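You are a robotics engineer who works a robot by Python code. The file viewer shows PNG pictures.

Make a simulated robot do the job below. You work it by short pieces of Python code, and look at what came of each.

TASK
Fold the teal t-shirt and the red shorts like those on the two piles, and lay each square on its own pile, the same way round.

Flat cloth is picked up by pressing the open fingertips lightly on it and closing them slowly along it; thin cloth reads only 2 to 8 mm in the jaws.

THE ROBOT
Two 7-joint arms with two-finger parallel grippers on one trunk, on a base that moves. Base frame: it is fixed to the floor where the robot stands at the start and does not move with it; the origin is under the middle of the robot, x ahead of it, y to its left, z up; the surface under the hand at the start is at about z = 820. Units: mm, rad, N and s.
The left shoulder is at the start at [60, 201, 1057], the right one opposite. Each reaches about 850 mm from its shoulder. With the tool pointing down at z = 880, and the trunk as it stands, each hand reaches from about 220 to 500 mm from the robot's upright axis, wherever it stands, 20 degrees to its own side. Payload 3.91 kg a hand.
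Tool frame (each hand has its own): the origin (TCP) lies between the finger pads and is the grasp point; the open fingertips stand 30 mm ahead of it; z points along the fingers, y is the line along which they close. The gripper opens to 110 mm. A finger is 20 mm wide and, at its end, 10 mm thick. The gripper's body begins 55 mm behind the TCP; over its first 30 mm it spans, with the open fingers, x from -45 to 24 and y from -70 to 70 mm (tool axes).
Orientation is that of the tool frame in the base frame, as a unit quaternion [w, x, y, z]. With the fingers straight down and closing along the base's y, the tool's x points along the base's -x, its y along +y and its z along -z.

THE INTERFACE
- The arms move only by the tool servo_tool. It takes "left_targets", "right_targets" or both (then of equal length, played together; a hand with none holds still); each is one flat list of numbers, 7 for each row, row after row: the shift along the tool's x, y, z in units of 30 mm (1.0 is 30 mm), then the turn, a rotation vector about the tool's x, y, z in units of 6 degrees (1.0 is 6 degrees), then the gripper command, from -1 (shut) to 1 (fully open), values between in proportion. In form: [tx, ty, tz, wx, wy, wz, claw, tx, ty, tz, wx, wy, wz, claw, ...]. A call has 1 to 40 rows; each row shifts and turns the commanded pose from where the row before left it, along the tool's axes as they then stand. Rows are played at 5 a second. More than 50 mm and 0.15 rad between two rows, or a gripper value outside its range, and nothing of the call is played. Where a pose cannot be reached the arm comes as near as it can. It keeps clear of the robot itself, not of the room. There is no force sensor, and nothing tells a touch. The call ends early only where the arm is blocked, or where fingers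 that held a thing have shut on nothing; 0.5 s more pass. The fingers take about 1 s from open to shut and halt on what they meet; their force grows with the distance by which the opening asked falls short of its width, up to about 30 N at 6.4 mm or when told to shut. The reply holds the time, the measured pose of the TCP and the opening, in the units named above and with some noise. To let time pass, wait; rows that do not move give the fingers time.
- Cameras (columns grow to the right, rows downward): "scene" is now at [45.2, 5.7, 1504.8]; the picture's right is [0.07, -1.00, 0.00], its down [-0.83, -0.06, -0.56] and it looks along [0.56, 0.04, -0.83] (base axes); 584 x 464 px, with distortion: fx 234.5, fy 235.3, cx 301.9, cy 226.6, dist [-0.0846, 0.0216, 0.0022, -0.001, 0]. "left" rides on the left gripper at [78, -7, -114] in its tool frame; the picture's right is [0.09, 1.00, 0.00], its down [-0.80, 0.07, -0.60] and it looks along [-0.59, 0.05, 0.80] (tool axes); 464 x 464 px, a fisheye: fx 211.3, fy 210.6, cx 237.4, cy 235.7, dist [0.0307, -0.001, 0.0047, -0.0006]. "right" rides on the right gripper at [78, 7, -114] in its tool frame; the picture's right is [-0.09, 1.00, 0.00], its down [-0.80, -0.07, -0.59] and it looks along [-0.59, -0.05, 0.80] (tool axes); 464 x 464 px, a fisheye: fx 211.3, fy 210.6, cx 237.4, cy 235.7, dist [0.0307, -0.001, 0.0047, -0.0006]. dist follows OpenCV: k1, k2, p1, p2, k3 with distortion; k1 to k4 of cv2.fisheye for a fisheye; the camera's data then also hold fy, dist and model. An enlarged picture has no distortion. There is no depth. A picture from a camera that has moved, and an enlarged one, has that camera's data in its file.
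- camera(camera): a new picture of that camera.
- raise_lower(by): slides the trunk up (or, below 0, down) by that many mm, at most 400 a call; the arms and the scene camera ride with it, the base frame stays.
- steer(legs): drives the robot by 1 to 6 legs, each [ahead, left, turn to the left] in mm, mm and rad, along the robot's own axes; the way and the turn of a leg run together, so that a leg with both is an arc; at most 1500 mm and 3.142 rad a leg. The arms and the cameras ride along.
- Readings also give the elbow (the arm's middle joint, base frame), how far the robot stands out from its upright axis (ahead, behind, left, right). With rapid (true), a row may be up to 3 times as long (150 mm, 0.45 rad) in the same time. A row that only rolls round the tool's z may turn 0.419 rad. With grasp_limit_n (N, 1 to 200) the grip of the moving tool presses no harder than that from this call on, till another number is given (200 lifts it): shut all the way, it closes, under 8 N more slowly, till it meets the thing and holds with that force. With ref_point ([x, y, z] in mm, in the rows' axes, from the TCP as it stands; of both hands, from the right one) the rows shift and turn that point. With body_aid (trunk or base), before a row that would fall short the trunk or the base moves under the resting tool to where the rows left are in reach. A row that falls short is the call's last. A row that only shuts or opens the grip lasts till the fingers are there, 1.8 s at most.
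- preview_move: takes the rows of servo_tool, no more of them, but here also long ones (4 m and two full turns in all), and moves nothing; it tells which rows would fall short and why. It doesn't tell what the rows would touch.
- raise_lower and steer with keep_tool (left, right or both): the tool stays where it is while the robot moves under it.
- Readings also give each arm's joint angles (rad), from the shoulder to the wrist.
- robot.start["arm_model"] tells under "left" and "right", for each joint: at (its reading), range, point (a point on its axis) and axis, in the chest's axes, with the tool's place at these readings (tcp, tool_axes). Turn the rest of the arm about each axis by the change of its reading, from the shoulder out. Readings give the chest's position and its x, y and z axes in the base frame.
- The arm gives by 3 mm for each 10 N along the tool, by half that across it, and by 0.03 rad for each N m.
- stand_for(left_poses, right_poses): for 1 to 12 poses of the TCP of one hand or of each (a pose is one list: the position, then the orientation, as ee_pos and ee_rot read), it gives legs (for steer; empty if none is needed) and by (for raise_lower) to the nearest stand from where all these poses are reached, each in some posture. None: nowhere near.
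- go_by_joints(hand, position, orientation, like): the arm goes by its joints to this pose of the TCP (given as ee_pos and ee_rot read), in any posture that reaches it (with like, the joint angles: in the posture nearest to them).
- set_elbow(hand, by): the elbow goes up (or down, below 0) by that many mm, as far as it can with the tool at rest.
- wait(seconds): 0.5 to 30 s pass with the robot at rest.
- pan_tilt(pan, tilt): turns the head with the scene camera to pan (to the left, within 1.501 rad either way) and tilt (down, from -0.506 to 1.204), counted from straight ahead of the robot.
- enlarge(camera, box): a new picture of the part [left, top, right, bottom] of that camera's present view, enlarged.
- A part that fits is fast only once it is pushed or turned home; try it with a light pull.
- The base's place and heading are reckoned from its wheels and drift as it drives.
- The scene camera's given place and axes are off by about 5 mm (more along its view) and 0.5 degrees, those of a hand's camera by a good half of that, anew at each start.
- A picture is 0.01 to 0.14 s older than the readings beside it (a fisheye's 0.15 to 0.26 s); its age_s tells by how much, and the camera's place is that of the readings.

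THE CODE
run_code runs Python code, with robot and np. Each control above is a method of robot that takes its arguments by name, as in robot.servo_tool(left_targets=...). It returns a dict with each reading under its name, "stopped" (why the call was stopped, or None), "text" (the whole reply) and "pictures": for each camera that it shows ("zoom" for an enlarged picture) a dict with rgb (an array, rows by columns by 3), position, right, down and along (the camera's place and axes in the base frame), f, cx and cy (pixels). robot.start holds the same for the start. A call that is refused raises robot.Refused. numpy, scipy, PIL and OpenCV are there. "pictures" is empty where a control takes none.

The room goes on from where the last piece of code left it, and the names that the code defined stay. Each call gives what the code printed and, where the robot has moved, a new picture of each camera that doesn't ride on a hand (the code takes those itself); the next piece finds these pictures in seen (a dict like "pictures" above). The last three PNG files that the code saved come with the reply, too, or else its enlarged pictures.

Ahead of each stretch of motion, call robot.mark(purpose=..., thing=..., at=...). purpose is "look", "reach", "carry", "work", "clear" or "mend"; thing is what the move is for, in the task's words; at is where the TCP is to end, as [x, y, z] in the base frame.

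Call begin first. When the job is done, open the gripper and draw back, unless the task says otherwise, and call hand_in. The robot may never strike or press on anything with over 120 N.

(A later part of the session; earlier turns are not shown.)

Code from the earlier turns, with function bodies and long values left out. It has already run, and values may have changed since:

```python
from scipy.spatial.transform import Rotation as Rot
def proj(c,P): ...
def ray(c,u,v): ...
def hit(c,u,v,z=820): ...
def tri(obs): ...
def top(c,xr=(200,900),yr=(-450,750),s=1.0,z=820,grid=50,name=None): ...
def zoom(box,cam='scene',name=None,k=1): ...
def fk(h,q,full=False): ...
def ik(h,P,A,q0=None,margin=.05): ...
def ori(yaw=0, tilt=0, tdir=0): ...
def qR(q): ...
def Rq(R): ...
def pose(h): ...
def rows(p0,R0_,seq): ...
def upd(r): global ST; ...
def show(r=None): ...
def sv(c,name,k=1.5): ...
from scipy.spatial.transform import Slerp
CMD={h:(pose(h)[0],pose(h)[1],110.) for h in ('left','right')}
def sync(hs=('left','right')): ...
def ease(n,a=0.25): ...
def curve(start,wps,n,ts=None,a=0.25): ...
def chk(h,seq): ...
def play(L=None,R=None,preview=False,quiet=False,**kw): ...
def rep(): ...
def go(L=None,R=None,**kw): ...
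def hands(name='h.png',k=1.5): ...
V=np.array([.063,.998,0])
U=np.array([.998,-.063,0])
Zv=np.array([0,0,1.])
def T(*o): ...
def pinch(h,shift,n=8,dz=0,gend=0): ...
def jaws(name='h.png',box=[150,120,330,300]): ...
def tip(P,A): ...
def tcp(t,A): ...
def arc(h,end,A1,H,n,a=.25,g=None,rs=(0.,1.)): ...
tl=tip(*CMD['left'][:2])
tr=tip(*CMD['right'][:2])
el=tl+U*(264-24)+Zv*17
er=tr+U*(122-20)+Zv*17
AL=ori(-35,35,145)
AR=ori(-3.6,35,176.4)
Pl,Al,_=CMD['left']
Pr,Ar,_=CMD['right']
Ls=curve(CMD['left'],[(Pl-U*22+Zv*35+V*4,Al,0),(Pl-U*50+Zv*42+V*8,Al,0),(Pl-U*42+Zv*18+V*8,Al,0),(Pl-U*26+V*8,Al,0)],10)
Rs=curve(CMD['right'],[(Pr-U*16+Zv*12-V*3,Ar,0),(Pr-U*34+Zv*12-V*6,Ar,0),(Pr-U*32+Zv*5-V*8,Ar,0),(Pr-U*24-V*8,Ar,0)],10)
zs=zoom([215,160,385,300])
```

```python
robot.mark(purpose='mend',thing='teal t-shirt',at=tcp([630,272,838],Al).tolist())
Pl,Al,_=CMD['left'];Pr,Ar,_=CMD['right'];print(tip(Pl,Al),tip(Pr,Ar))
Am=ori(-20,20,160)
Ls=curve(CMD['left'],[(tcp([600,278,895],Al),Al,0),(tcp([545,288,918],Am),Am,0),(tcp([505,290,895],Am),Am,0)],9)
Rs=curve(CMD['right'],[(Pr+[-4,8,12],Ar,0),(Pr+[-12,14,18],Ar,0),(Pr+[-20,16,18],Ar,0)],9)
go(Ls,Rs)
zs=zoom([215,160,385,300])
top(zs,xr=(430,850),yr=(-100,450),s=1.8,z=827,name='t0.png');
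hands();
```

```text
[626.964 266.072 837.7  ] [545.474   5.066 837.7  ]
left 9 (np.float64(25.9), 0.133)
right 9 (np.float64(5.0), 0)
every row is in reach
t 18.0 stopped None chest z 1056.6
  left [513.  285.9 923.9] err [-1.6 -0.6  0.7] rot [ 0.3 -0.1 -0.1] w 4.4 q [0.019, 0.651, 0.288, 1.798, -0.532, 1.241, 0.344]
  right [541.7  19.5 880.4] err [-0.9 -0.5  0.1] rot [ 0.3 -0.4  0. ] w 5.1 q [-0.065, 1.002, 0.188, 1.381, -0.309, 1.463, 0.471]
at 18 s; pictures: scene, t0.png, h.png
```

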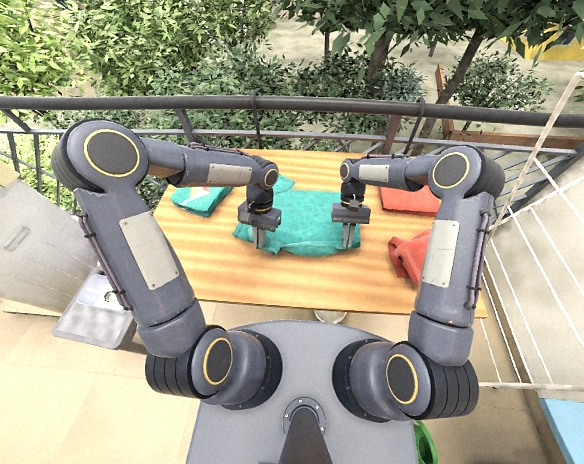

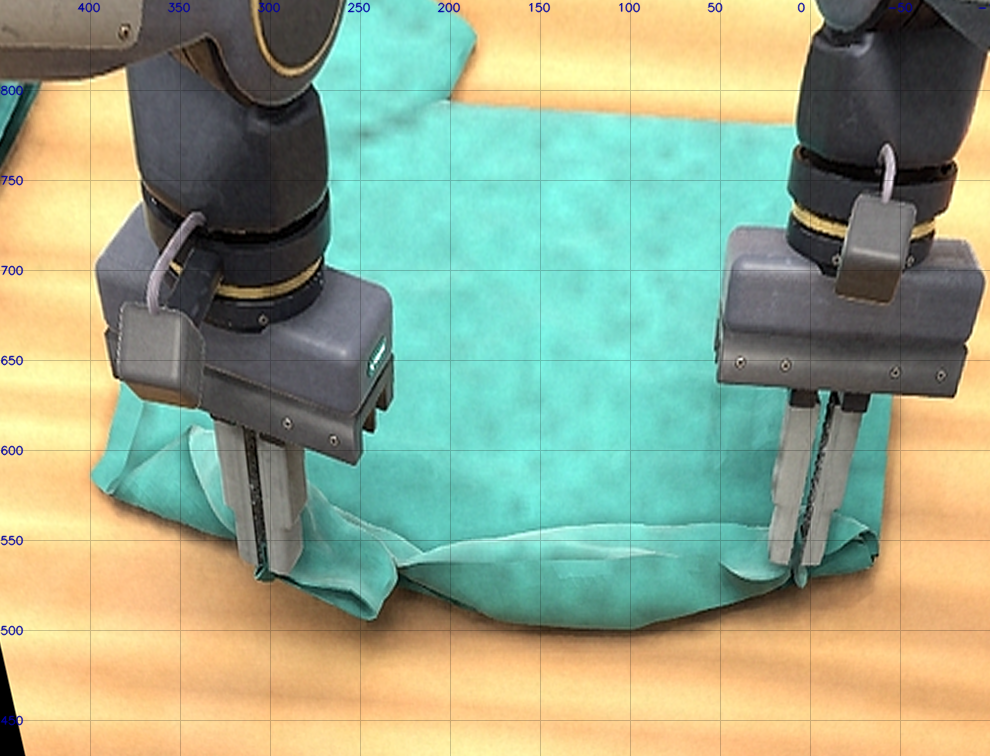

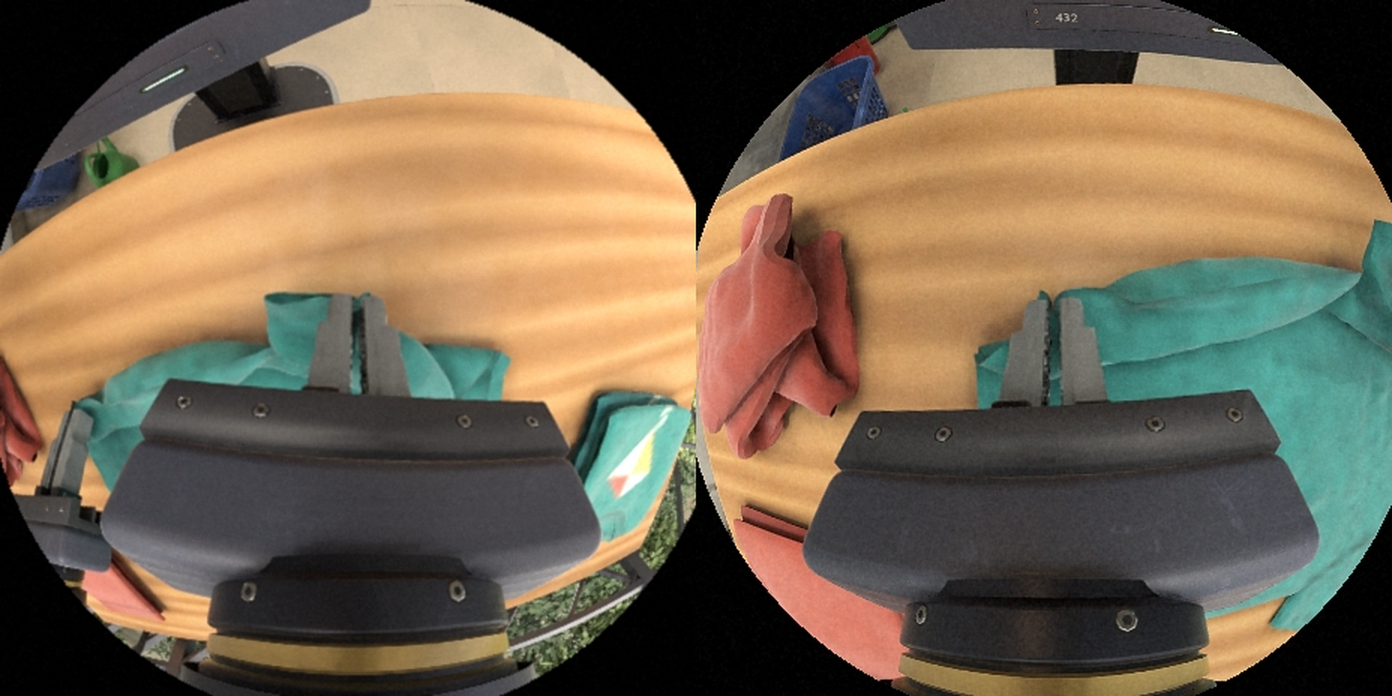

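```python
robot.mark(purpose='mend',thing='teal t-shirt',at=tcp([626,277,838],Al).tolist())
Ab=ori(10,0,0);Arb=ori(-3.6,10,176.4)
Ls=curve(CMD['left'],[(tcp([455,288,880],ori(-3,8,170)),ori(-3,8,170),0),(tcp([418,284,850],Ab),Ab,0)],8)
Rs=curve(CMD['right'],[(tcp([500,21,852],ori(-3.6,22,176.4)),ori(-3.6,22,176.4),0),(tcp([482,20,840],Arb),Arb,0)],8)
go(Ls,Rs)
zs=zoom([215,160,385,300])
top(zs,xr=(380,850),yr=(-100,450),s=1.8,z=827,name='t0.png');
hands();
```

```text
left 8 (np.float64(16.4), 0.103)
right 8 (np.float64(8.7), 0.07)
every row is in reach
t 20.1 stopped None chest z 1056.6
  left [416.3 283.1 880.8] err [-1.7 -0.9  0.8] rot [-0.   0.2 -0. ] w 4.4 q [-0.171, 0.436, 0.08, 2.386, -0.773, 0.548, 1.199]
  right [486.3  19.2 870.1] err [-0.9 -0.5  0.6] rot [ 0.1 -0.   0. ] w 5.1 q [-0.155, 0.71, 0.127, 1.937, -0.503, 0.834, 0.691]
at 20 s; pictures: scene, t0.png, h.png
```

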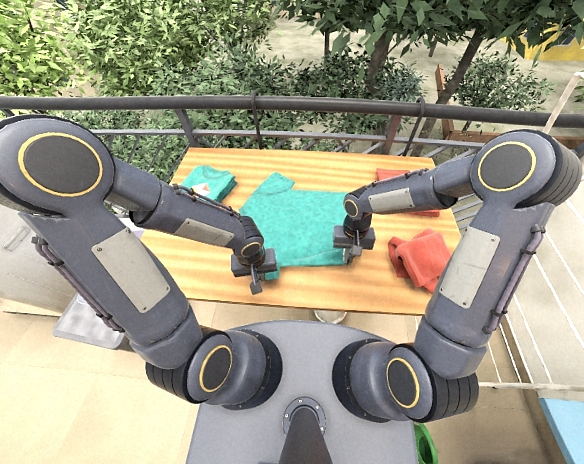

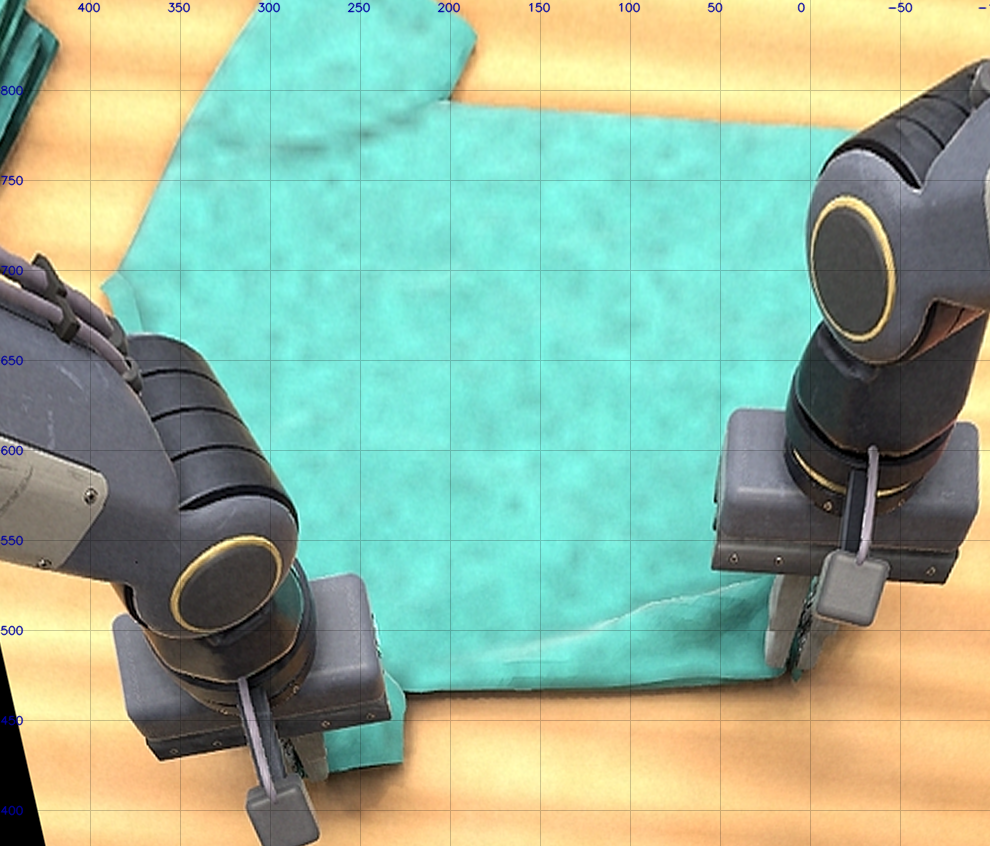

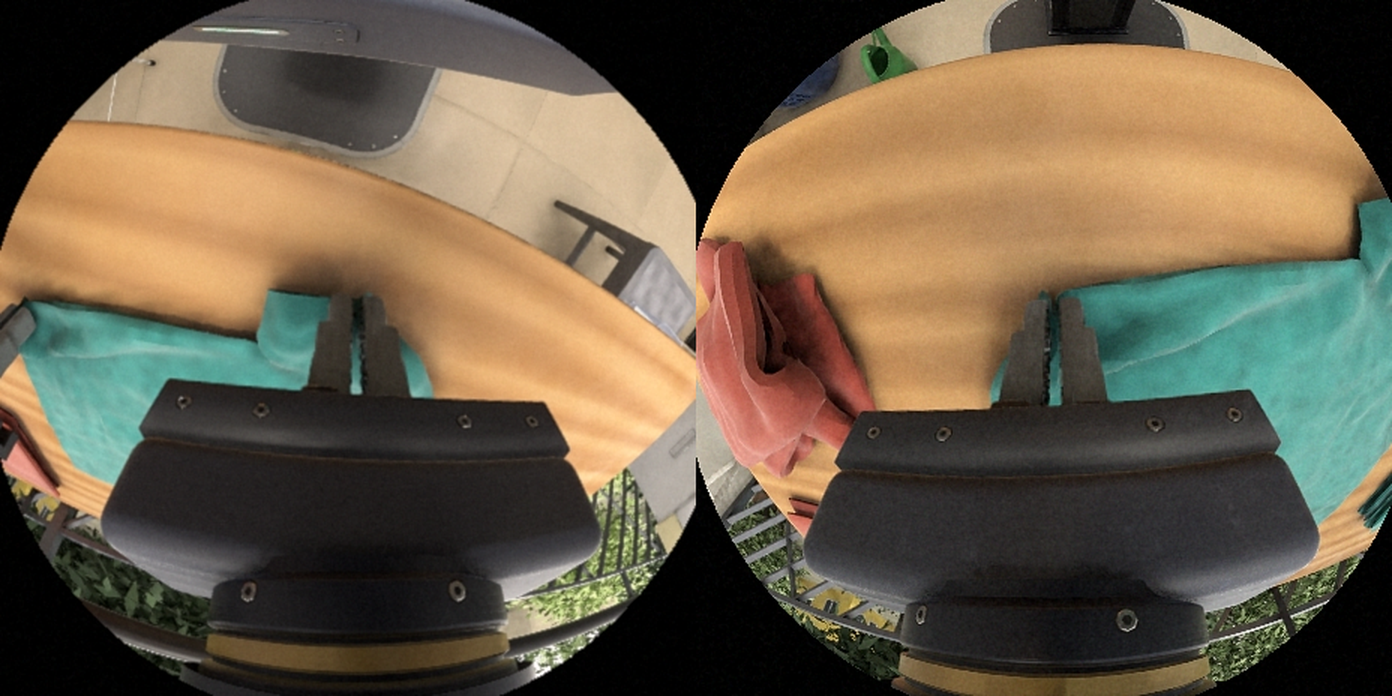

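```python
AL=ori(-28,45,152);AR=ori(-3.6,55,176.4)
el=np.array([630,277,839.]);er=np.array([551,10,840.])
robot.mark(purpose='work',thing='teal t-shirt',at=tcp(el,AL).tolist())
go(arc('left',el,AL,68,16),arc('right',er,AR,25,16))
zs=zoom([215,160,385,300])
top(zs,xr=(480,850),yr=(-100,450),s=1.8,z=827,name='t0.png');
jaws();
```

```text
left 16 (np.float64(24.6), 0.077)
right 16 (np.float64(9.2), 0.06)
every row is in reach
t 23.9 stopped None chest z 1056.8
  left [647.3 266.  860.7] err [-1.4 -1.   0.5] rot [ 0.1 -0.1  0.1] w 4.4 q [-0.082, 1.368, 0.188, 0.724, -0.607, 1.951, -0.03]
  right [574.2   8.5 857.7] err [-1.3  0.   0.5] rot [ 0.  -0.4 -0. ] w 5.1 q [-0.031, 1.332, 0.164, 0.885, -0.248, 1.93, 0.374]
at 24 s; pictures: scene, t0.png, h.png
```

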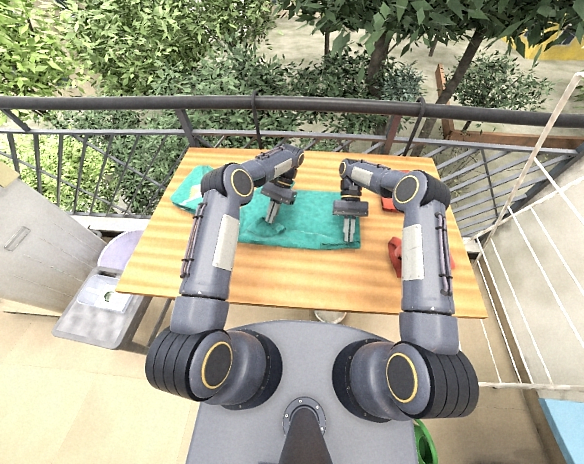

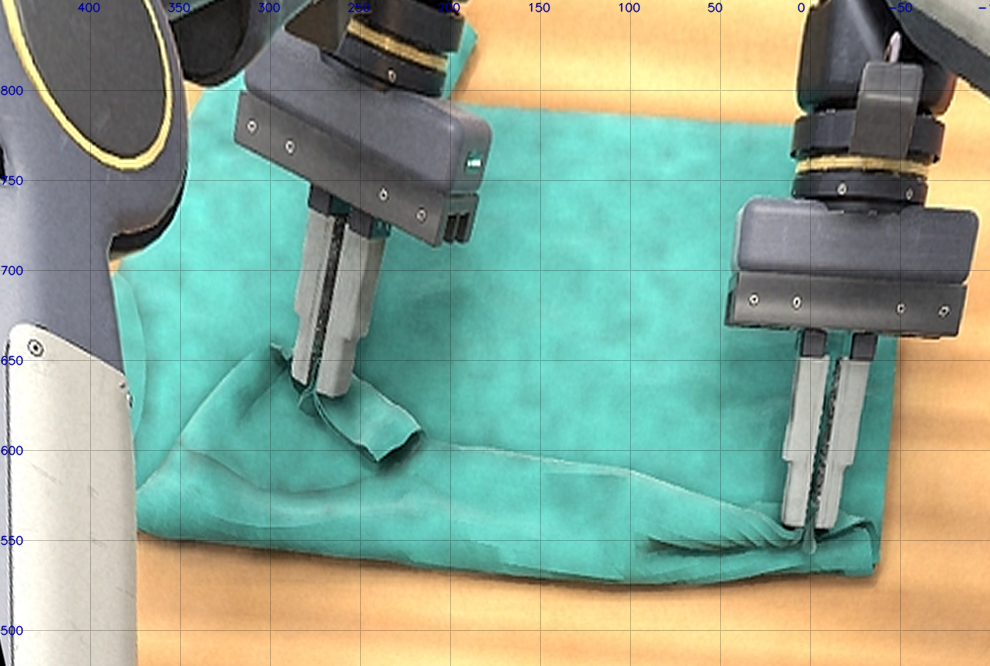

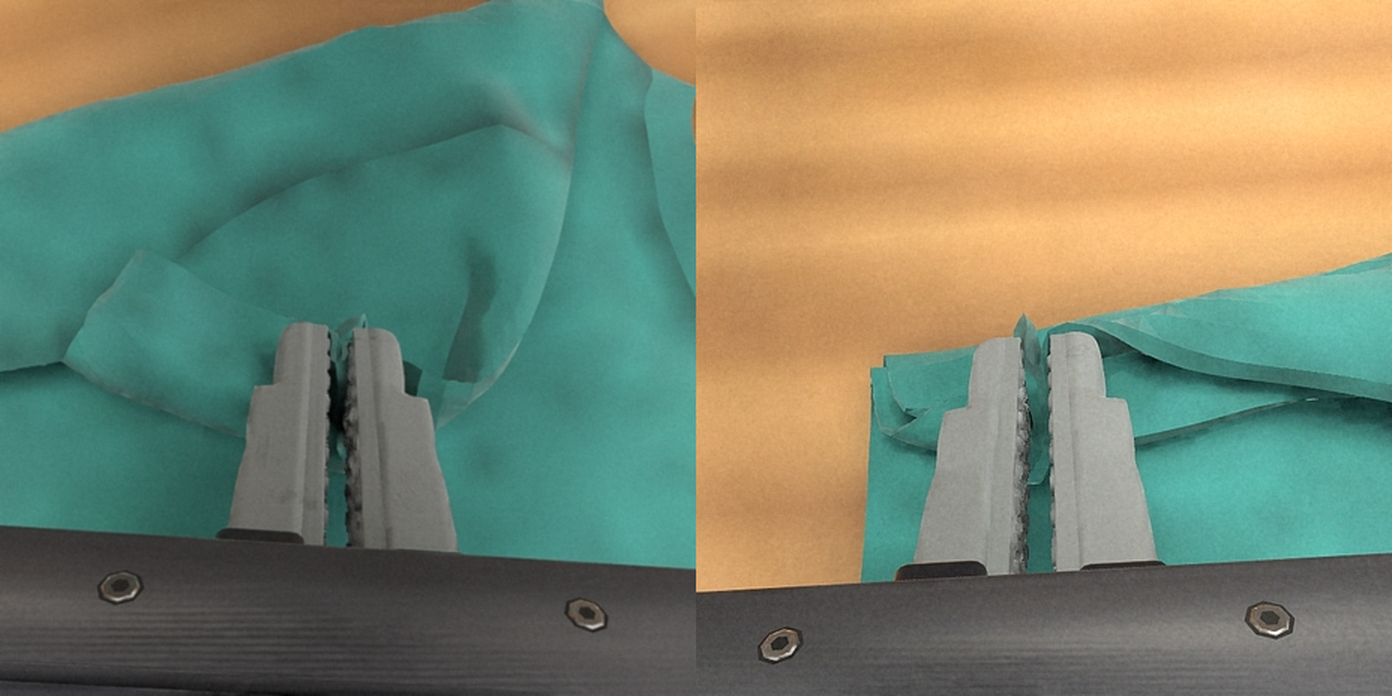

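```python
cL=AL[:,1].copy();aL=np.array([.883,-.469,0])
robot.mark(purpose='clear',thing='teal t-shirt',at=[720,270,915])
def rel(h,d,n=4,g=40):
    P,A,g0=CMD[h];return [(P+np.array(d)*(i+1)/n,A,g0+(g-g0)*(i+1)/n) for i in range(n)]
L_=rel('left',cL*6+aL*4);R_=rel('right',-V*12+U*4)
A2l=ori(-20,15,160);A2r=ori(-3.6,20,176.4)
tl=tip(*L_[-1][:2]);tr=tip(*R_[-1][:2])
AmL=ori(-26,35,154);AmR=ori(-3.6,42,176.4)
L_+=curve(L_[-1],[(tcp(tl+aL*35+Zv*-2,AmL),AmL,40),(tcp(tl+aL*70+Zv*45,A2l),A2l,44)],8)
R_+=curve(R_[-1],[(tcp(tr+U*38+Zv*-3,AmR),AmR,40),(tcp(tr+U*85+Zv*45,A2r),A2r,44)],8)
go(L_,R_)
zs=zoom([215,160,385,300])
top(zs,xr=(480,850),yr=(-100,450),s=1.8,z=827,name='t0.png');
hands();
```

```text
left 12 (np.float64(16.0), 0.085)
right 12 (np.float64(17.0), 0.101)
every row is in reach
t 26.8 stopped None chest z 1056.4
  left [704.2 243.6 913.4] err [-1.3 -1.3  0.4] rot [ 0.1  0.  -0.2] w 43.0 q [-0.052, 1.103, 0.283, 0.923, -0.593, 1.531, 0.134]
  right [648.5  -9.  913.7] err [-0.8 -0.8  0.5] rot [-0.1 -0.2  0. ] w 43.2 q [-0.091, 1.026, 0.147, 1.065, -0.384, 1.491, 0.365]
at 27 s; pictures: scene, t0.png, h.png
```

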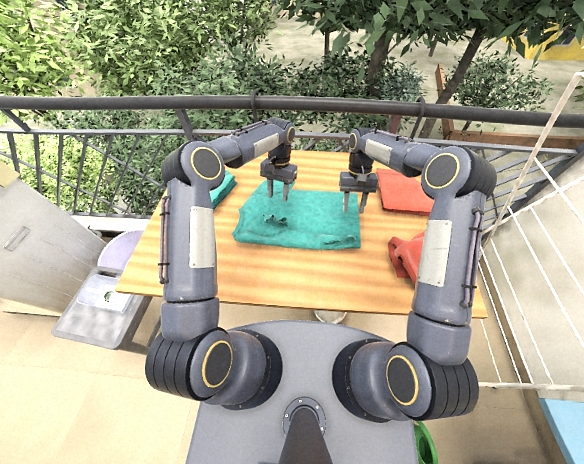

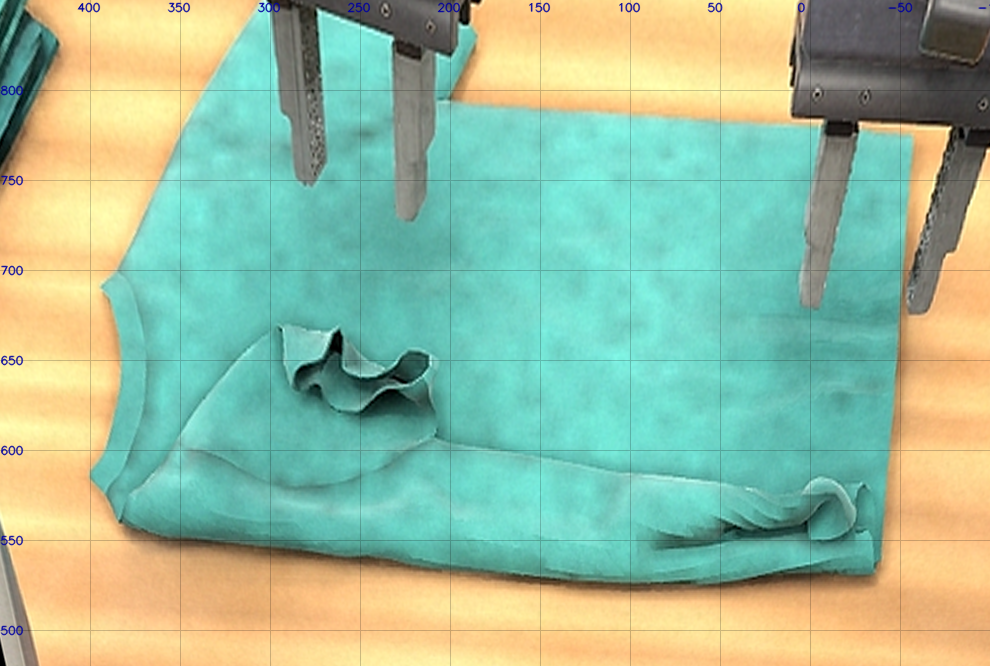

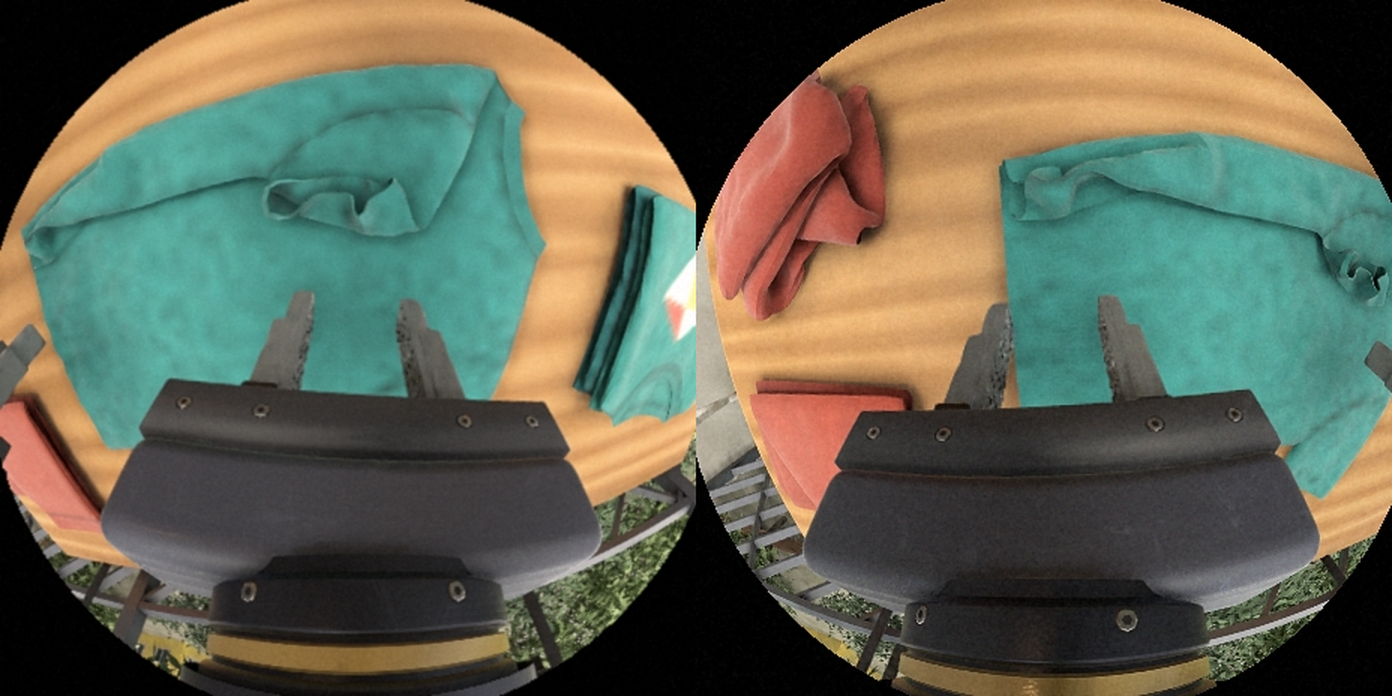

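```python
a=zoom([165,85,305,185],cam='left',name='za.png',k=1.8)
b=zoom([190,75,330,175],cam='right',name='zb.png',k=1.8)
s1=zoom([250,205,300,240]);s2=zoom([315,222,365,257]);sv(np.vstack([s1['rgb'],s2['rgb']]),'zc.png',1.2)
E3=zoom([365,160,445,225])
```

```text
at 27 s; pictures: za.png, zb.png, zc.png
```

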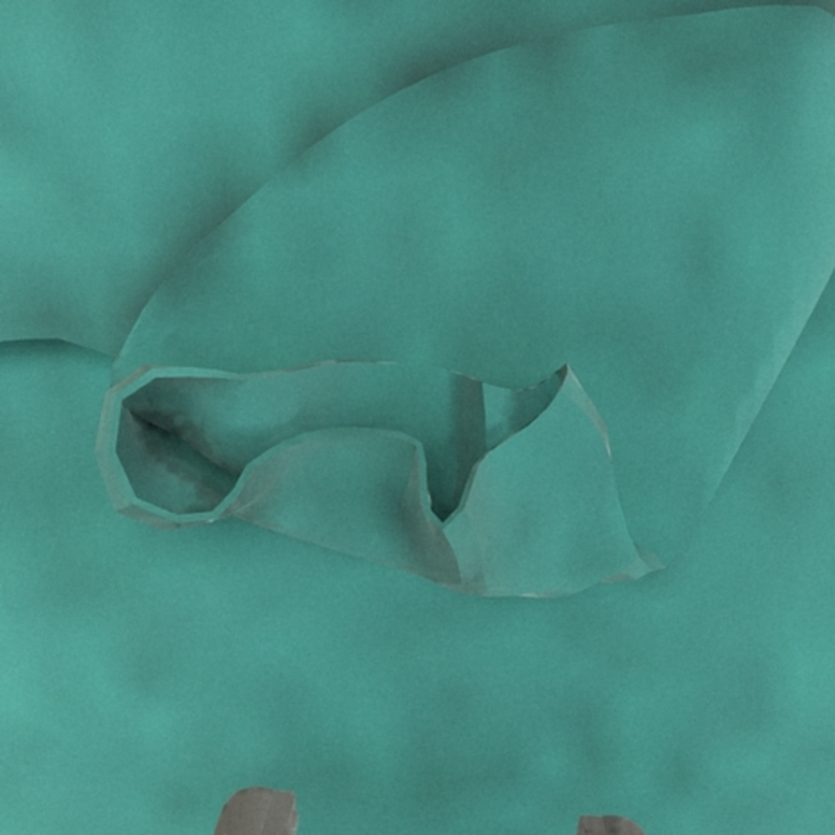

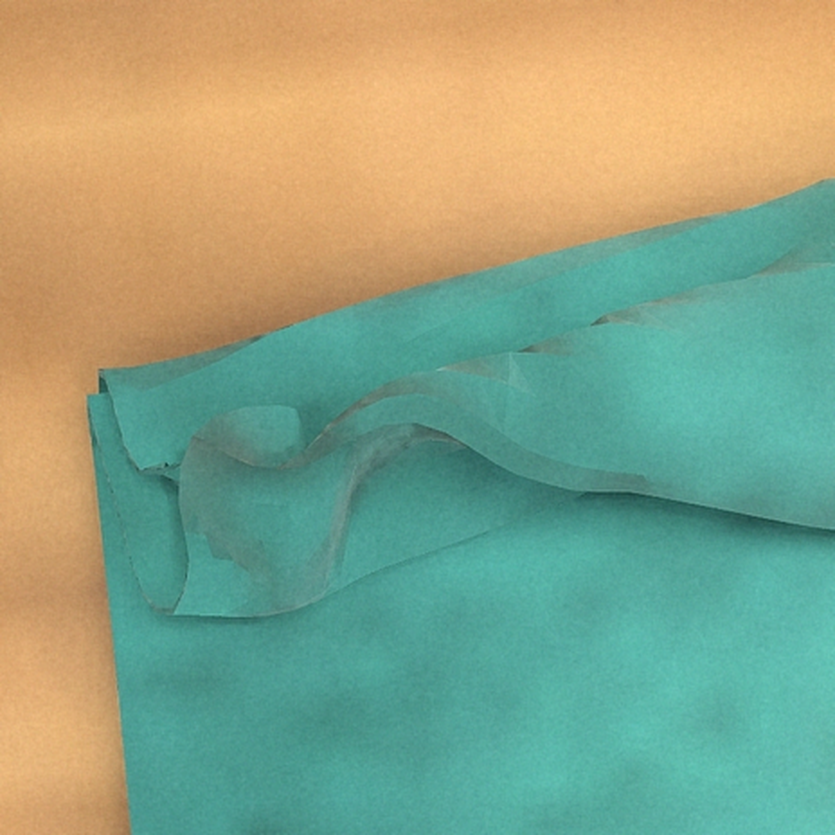

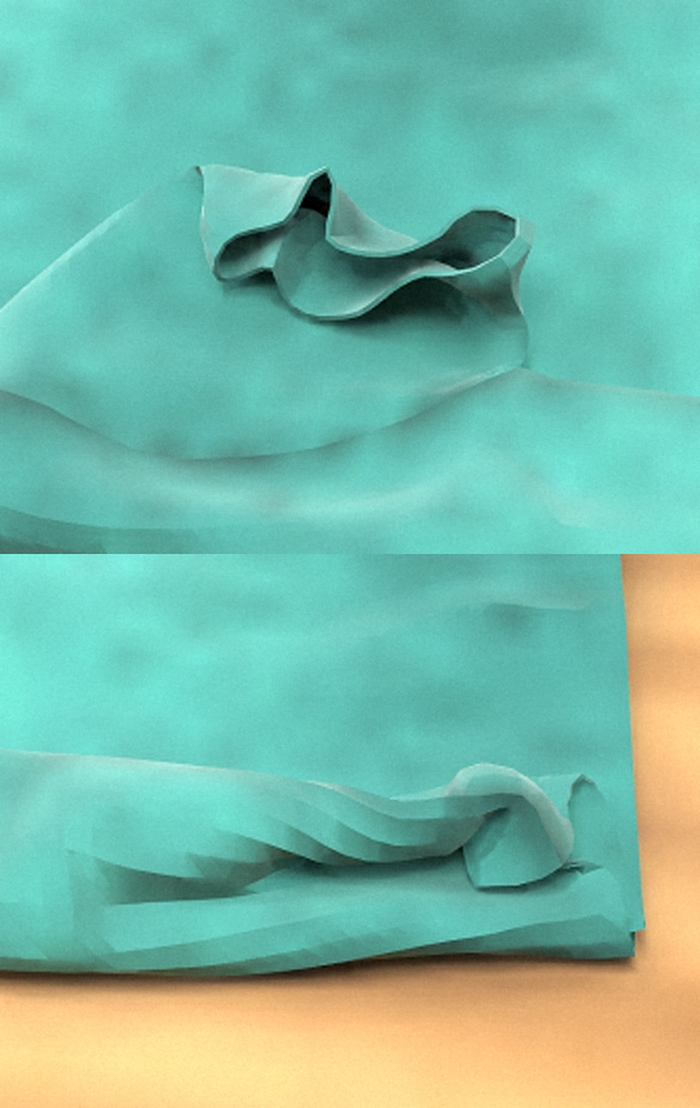

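```python
robot.mark(purpose='work',thing='teal t-shirt',at=[700,230,859])
Al=ori(-22);Ar=ori(-10)
Ls=curve(CMD['left'],[(tcp([630,262,880],Al),Al,40),(tcp([603,270,855],Al),Al,40),(tcp([602,270,830],Al),Al,40)],8)
Rs=curve(CMD['right'],[(tcp([565,5,878],Ar),Ar,30),(tcp([535,12,855],Ar),Ar,30),(tcp([534,12,831],Ar),Ar,30)],8)
Ls+=curve(Ls[-1],[(tcp([650,251,829.5],Al),Al,40),(tcp([700,231,829],Al),Al,40),(tcp([725,228,865],Al),Al,44)],13)
Rs+=curve(Rs[-1],[(tcp([575,2,829.5],Ar),Ar,34),(tcp([622,-12,828.5],Ar),Ar,40),(tcp([655,-16,865],Ar),Ar,44)],13)
go(Ls,Rs)
zs=zoom([215,160,385,300])
top(zs,xr=(480,850),yr=(-100,450),s=1.8,z=827,name='t0.png');
hands();
```

```text
left 21 (np.float64(22.8), 0.072)
right 21 (np.float64(24.4), 0.096)
every row is in reach
t 31.4 stopped None chest z 1057.6
  left [723.9 227.8 895.6] err [-1.1 -0.2  0.6] rot [-0.2  0.  -0.3] w 43.0 q [-0.023, 1.031, 0.297, 1.119, -0.654, 1.171, 0.178]
  right [654.2 -16.5 895.1] err [-0.8 -0.5  0.1] rot [ 0.1 -0.  -0.2] w 43.4 q [-0.099, 0.869, 0.101, 1.407, -0.51, 0.991, 0.585]
at 31 s; pictures: scene, t0.png, h.png
```

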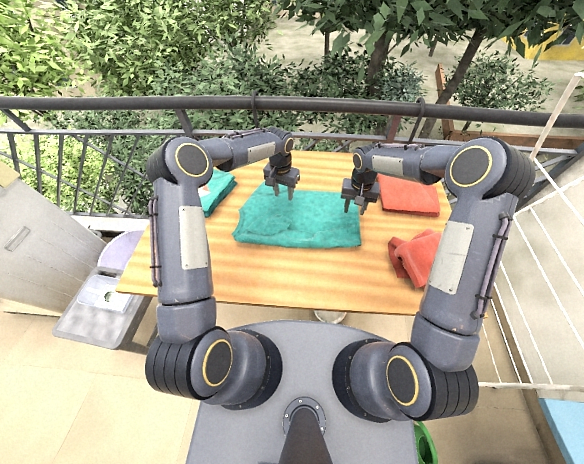

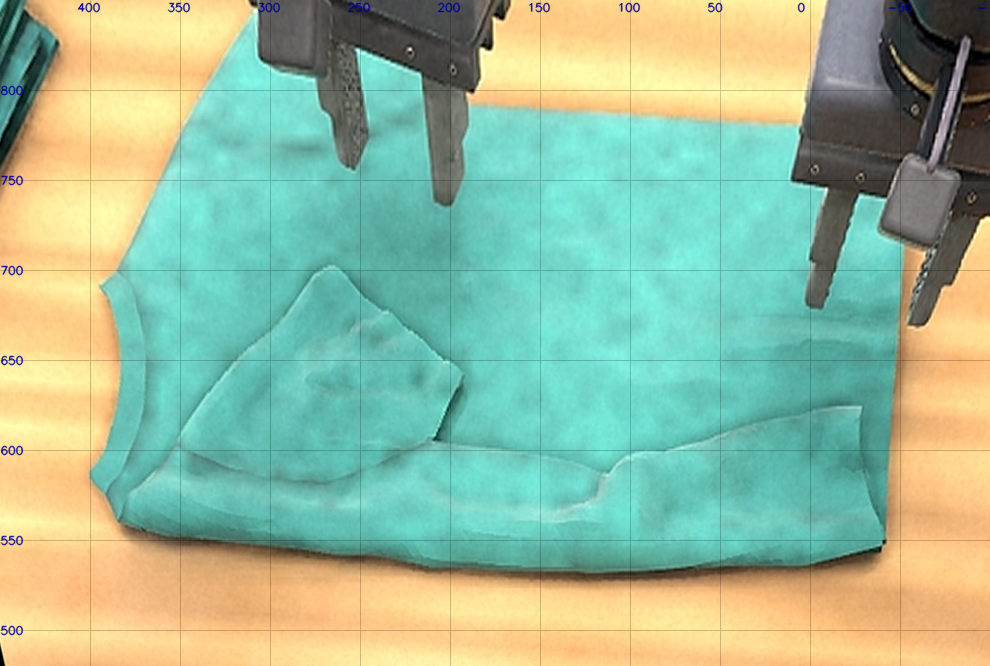

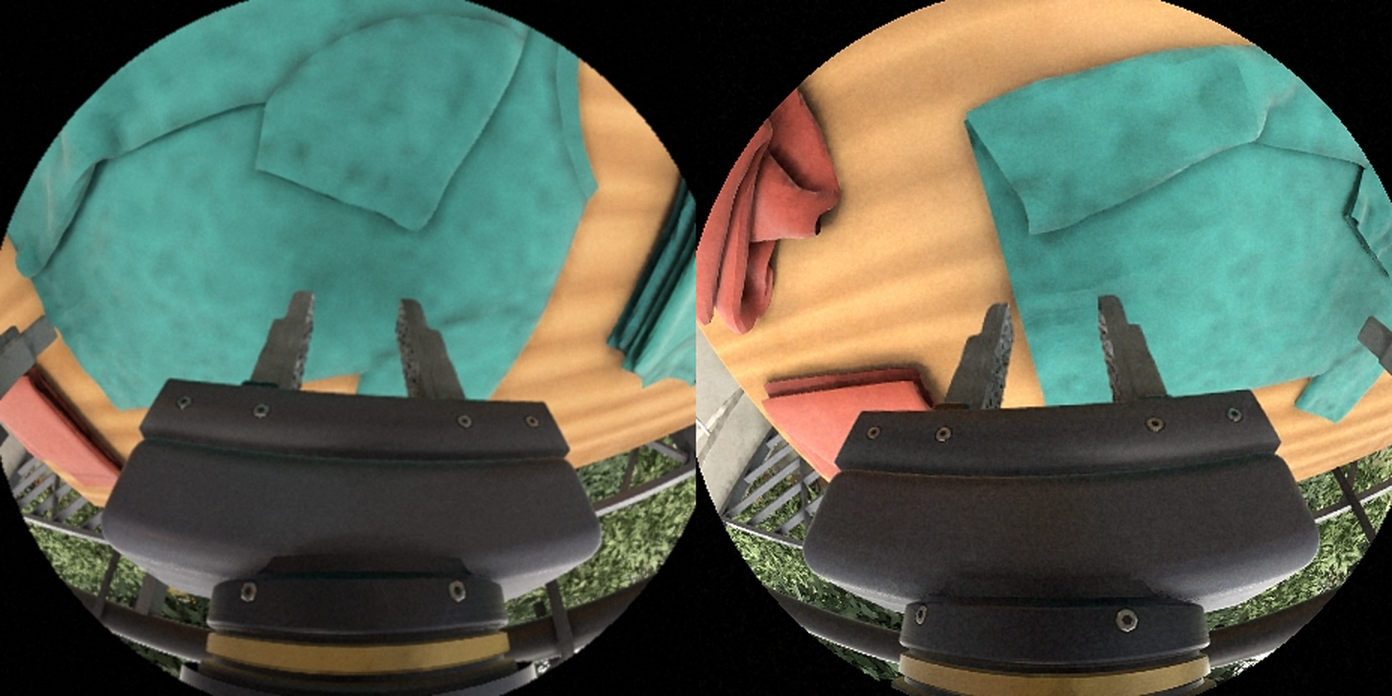

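```python
AL0=ori(-37,18,-37);AR0=ori(-3.6)
aL=np.array([-.8,.6,0]);cL=np.array([-.6,-.8,0])
tL=np.array([901,272,825.])+9*aL+31*cL;tR=np.array([785,-54,822.])-11*U+31*V
robot.mark(purpose='reach',thing='teal t-shirt',at=tcp(tL,AL0).tolist())
go(curve(CMD['left'],[(tcp(tL+[-25,0,45],ori(-34,15,-34)),ori(-34,15,-34),44),(tcp(tL+[0,0,25],AL0),AL0,44)],8),
   curve(CMD['right'],[(tcp(tR+[-25,0,45],AR0),AR0,44),(tcp(tR+[0,0,25],AR0),AR0,44)],8))
L2,R2=hands()
a=top(L2,xr=(770,950),yr=(150,380),s=3,z=823,grid=20);b=top(R2,xr=(660,840),yr=(-130,100),s=3,z=823,grid=20)
sv(np.hstack([a,b]),'t1.png',1);print(tL,tR)
```

```text
left 8 (np.float64(24.6), 0.064)
right 8 (np.float64(20.2), 0.023)
every row is in reach
t 34.2 stopped None chest z 1056.8
  left [867.9 257.6 880.6] err [ 0.1 -0.6  2.1] rot [-0.1 -0.2  0. ] w 43.0 q [0.066, 1.328, 0.414, 0.492, -0.632, 1.122, -0.424]
  right [775.2 -22.4 877.6] err [-0.8 -0.   0.6] rot [ 0.3 -0.4  0. ] w 43.4 q [-0.075, 1.248, 0.155, 0.672, -0.511, 1.299, 0.278]
[875.2 252.6 825. ] [775.975 -22.369 822.   ]
at 34 s; pictures: scene, h.png, t1.png
```

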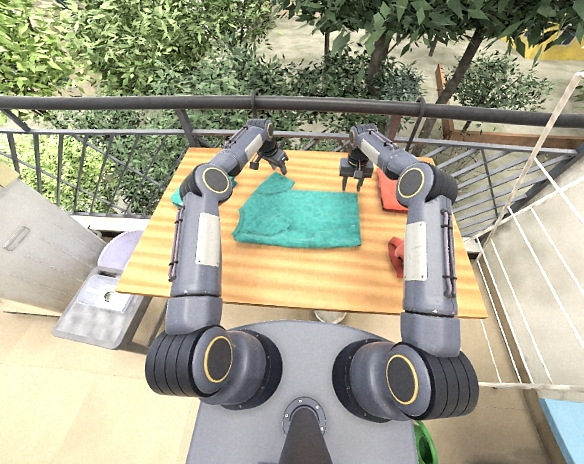

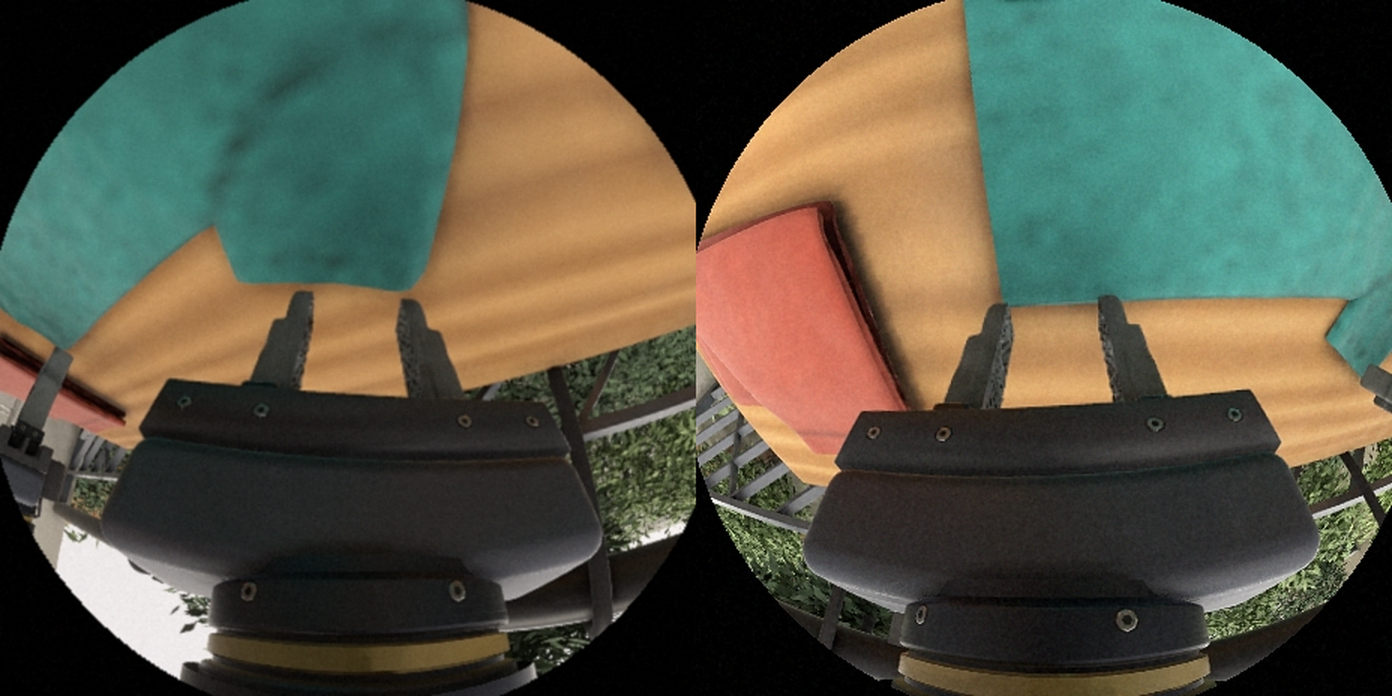

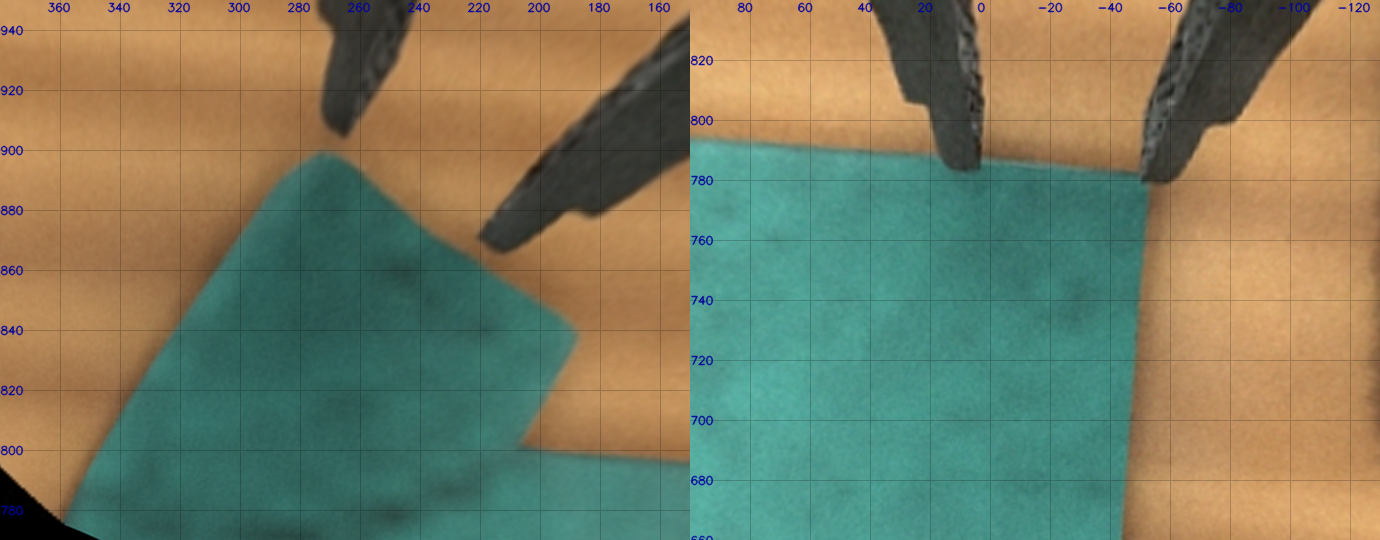

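```python
tL=np.array([870.5,256.3,822.3]);tR=np.array([773.5,-20,820.8])
robot.mark(purpose='reach',thing='teal t-shirt',at=tcp(tL,AL0).tolist())
go(curve(CMD['left'],[(tcp(tL,AL0),AL0,44)],4,a=.5),curve(CMD['right'],[(tcp(tR,AR0),AR0,44)],4,a=.5))
jaws();
```

```text
left 4 (np.float64(9.8), 0.0)
right 4 (np.float64(9.1), 0)
every row is in reach
t 35.5 stopped None chest z 1056.9
  left [862.7 260.2 853.8] err [-0.4 -1.7  3. ] rot [-0.1 -0.3  0. ] w 43.0 q [0.094, 1.337, 0.401, 0.56, -0.635, 1.049, -0.412]
  right [772.6 -20.7 852.3] err [-0.9 -0.7  1.5] rot [ 0.2 -0.5  0. ] w 43.4 q [-0.065, 1.276, 0.148, 0.7, -0.515, 1.244, 0.288]
at 35 s; pictures: scene, h.png
```

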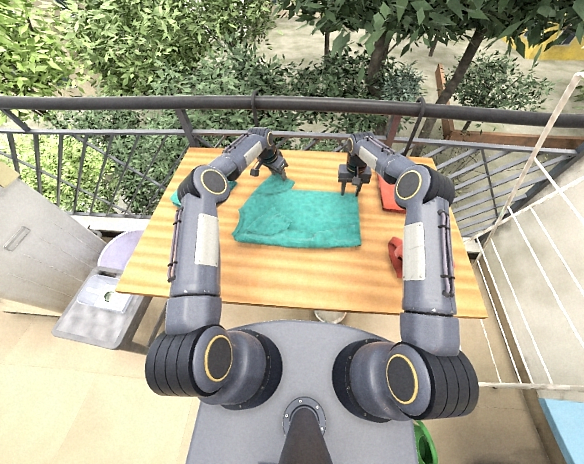

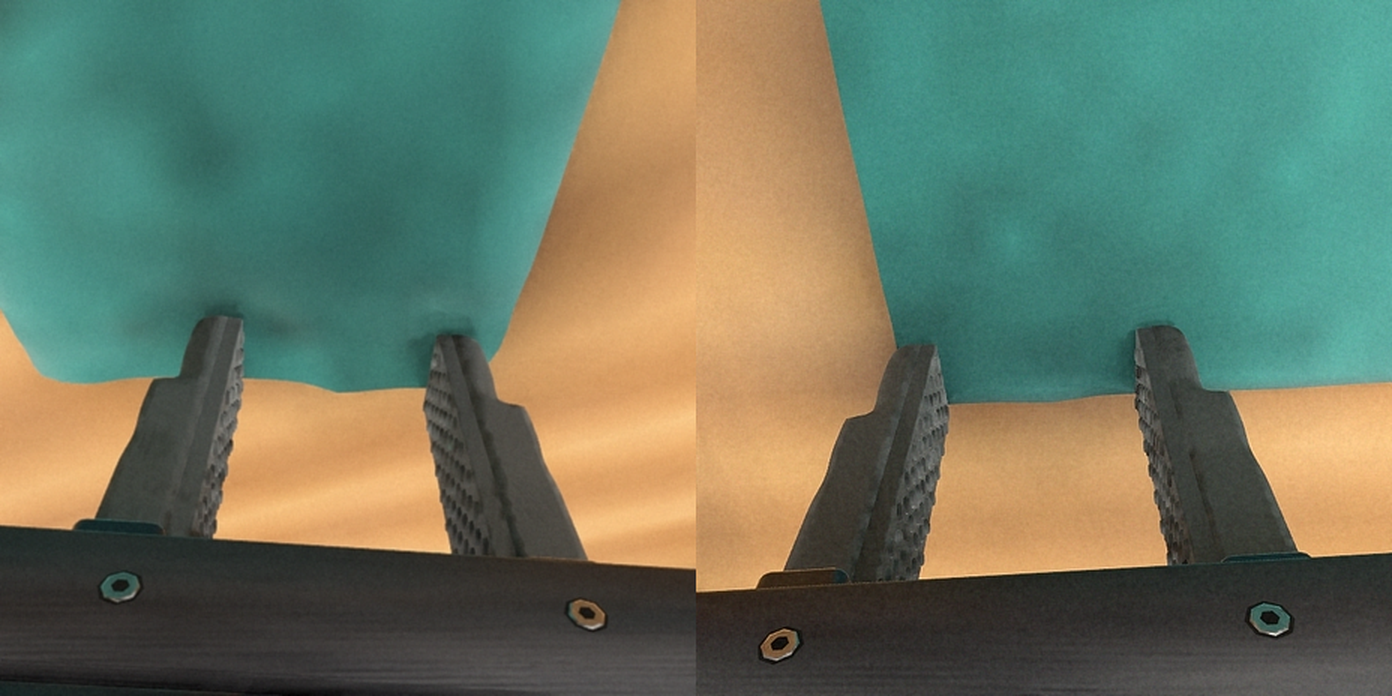

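```python
robot.mark(purpose='work',thing='teal t-shirt',at=(CMD['left'][0]+18*cL).tolist())
play(pinch('left',18*cL,dz=0),pinch('right',18*V,dz=-.2))
jaws();
```

```text
t 37.8 stopped None chest z 1056.8
  left [852.5 247.3 853.8] err [ 0.2 -0.2  3. ] rot [ 0.1 -0.1 -0.1] w 4.4 q [0.084, 1.306, 0.386, 0.646, -0.642, 1.009, -0.36]
  right [773.9  -2.7 851.8] err [-0.7 -0.7  1.2] rot [-0.2  0.   0.2] w 4.4 q [-0.098, 1.306, 0.143, 0.66, -0.513, 1.271, 0.307]
at 38 s; pictures: scene, h.png
```

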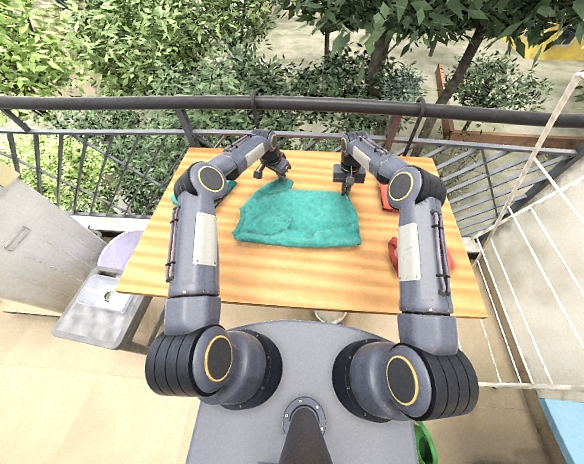

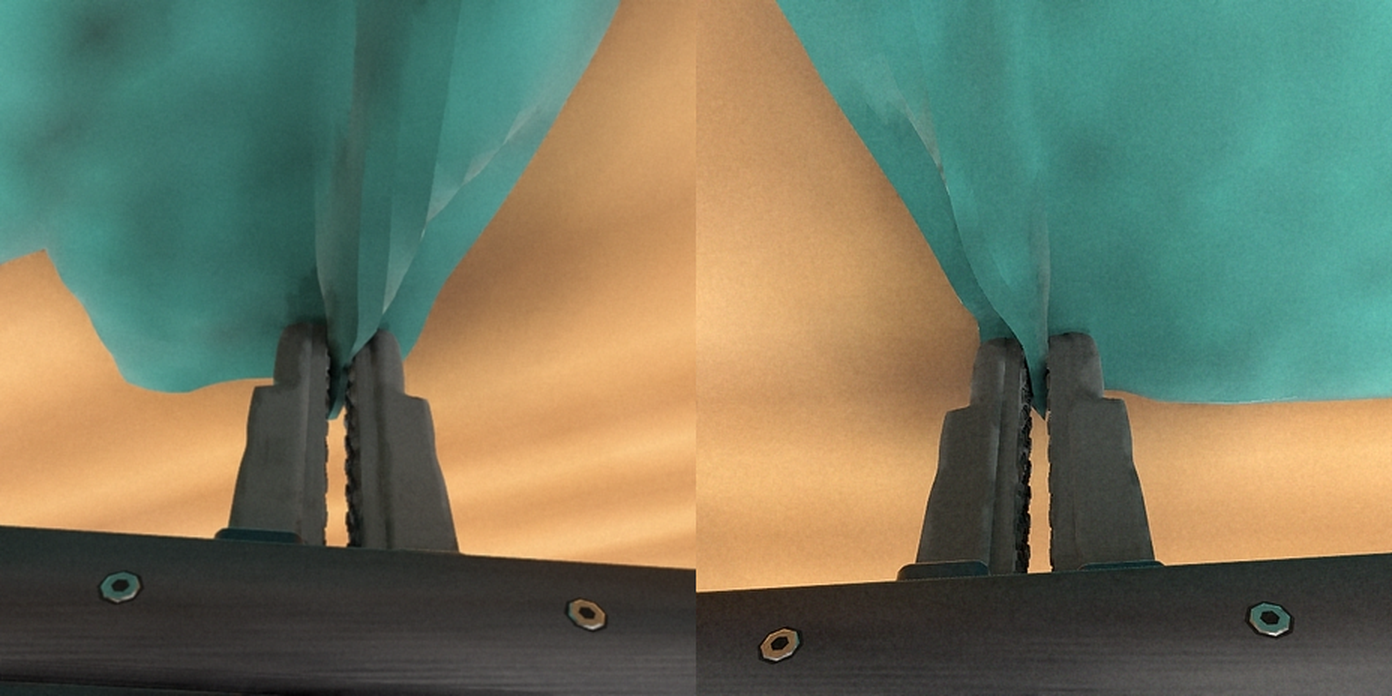

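```python
AL=ori(28,47,28);AR=ori(-3.6,47,-3.6)
el=np.array([650,274,842.]);er=np.array([692,4,840.])
robot.mark(purpose='work',thing='teal t-shirt',at=tcp(el,AL).tolist())
go(arc('left',el,AL,72,17,rs=(0.05,1)),arc('right',er,AR,28,17))
zs=zoom([215,160,385,300])
top(zs,xr=(480,850),yr=(-100,450),s=1.8,z=827,name='t0.png');
hands();
```

```text
left 17 (np.float64(22.7), 0.093)
right 17 (np.float64(10.3), 0.059)
every row is in reach
t 42.1 stopped None chest z 1056.2
  left [629.6 263.7 863.6] err [-1.   0.   1.1] rot [ 0.2  0.  -0. ] w 4.4 q [-0.215, 0.913, 0.136, 2.004, -1.943, 1.042, 2.503]
  right [669.    5.1 861.7] err [-1.1 -0.3  1.2] rot [-0.3 -0.1 -0.1] w 3.2 q [-0.991, 1.356, -1.094, 1.936, -0.56, -0.499, 1.286]
at 45 s; pictures: scene, t0.png, h.png
```

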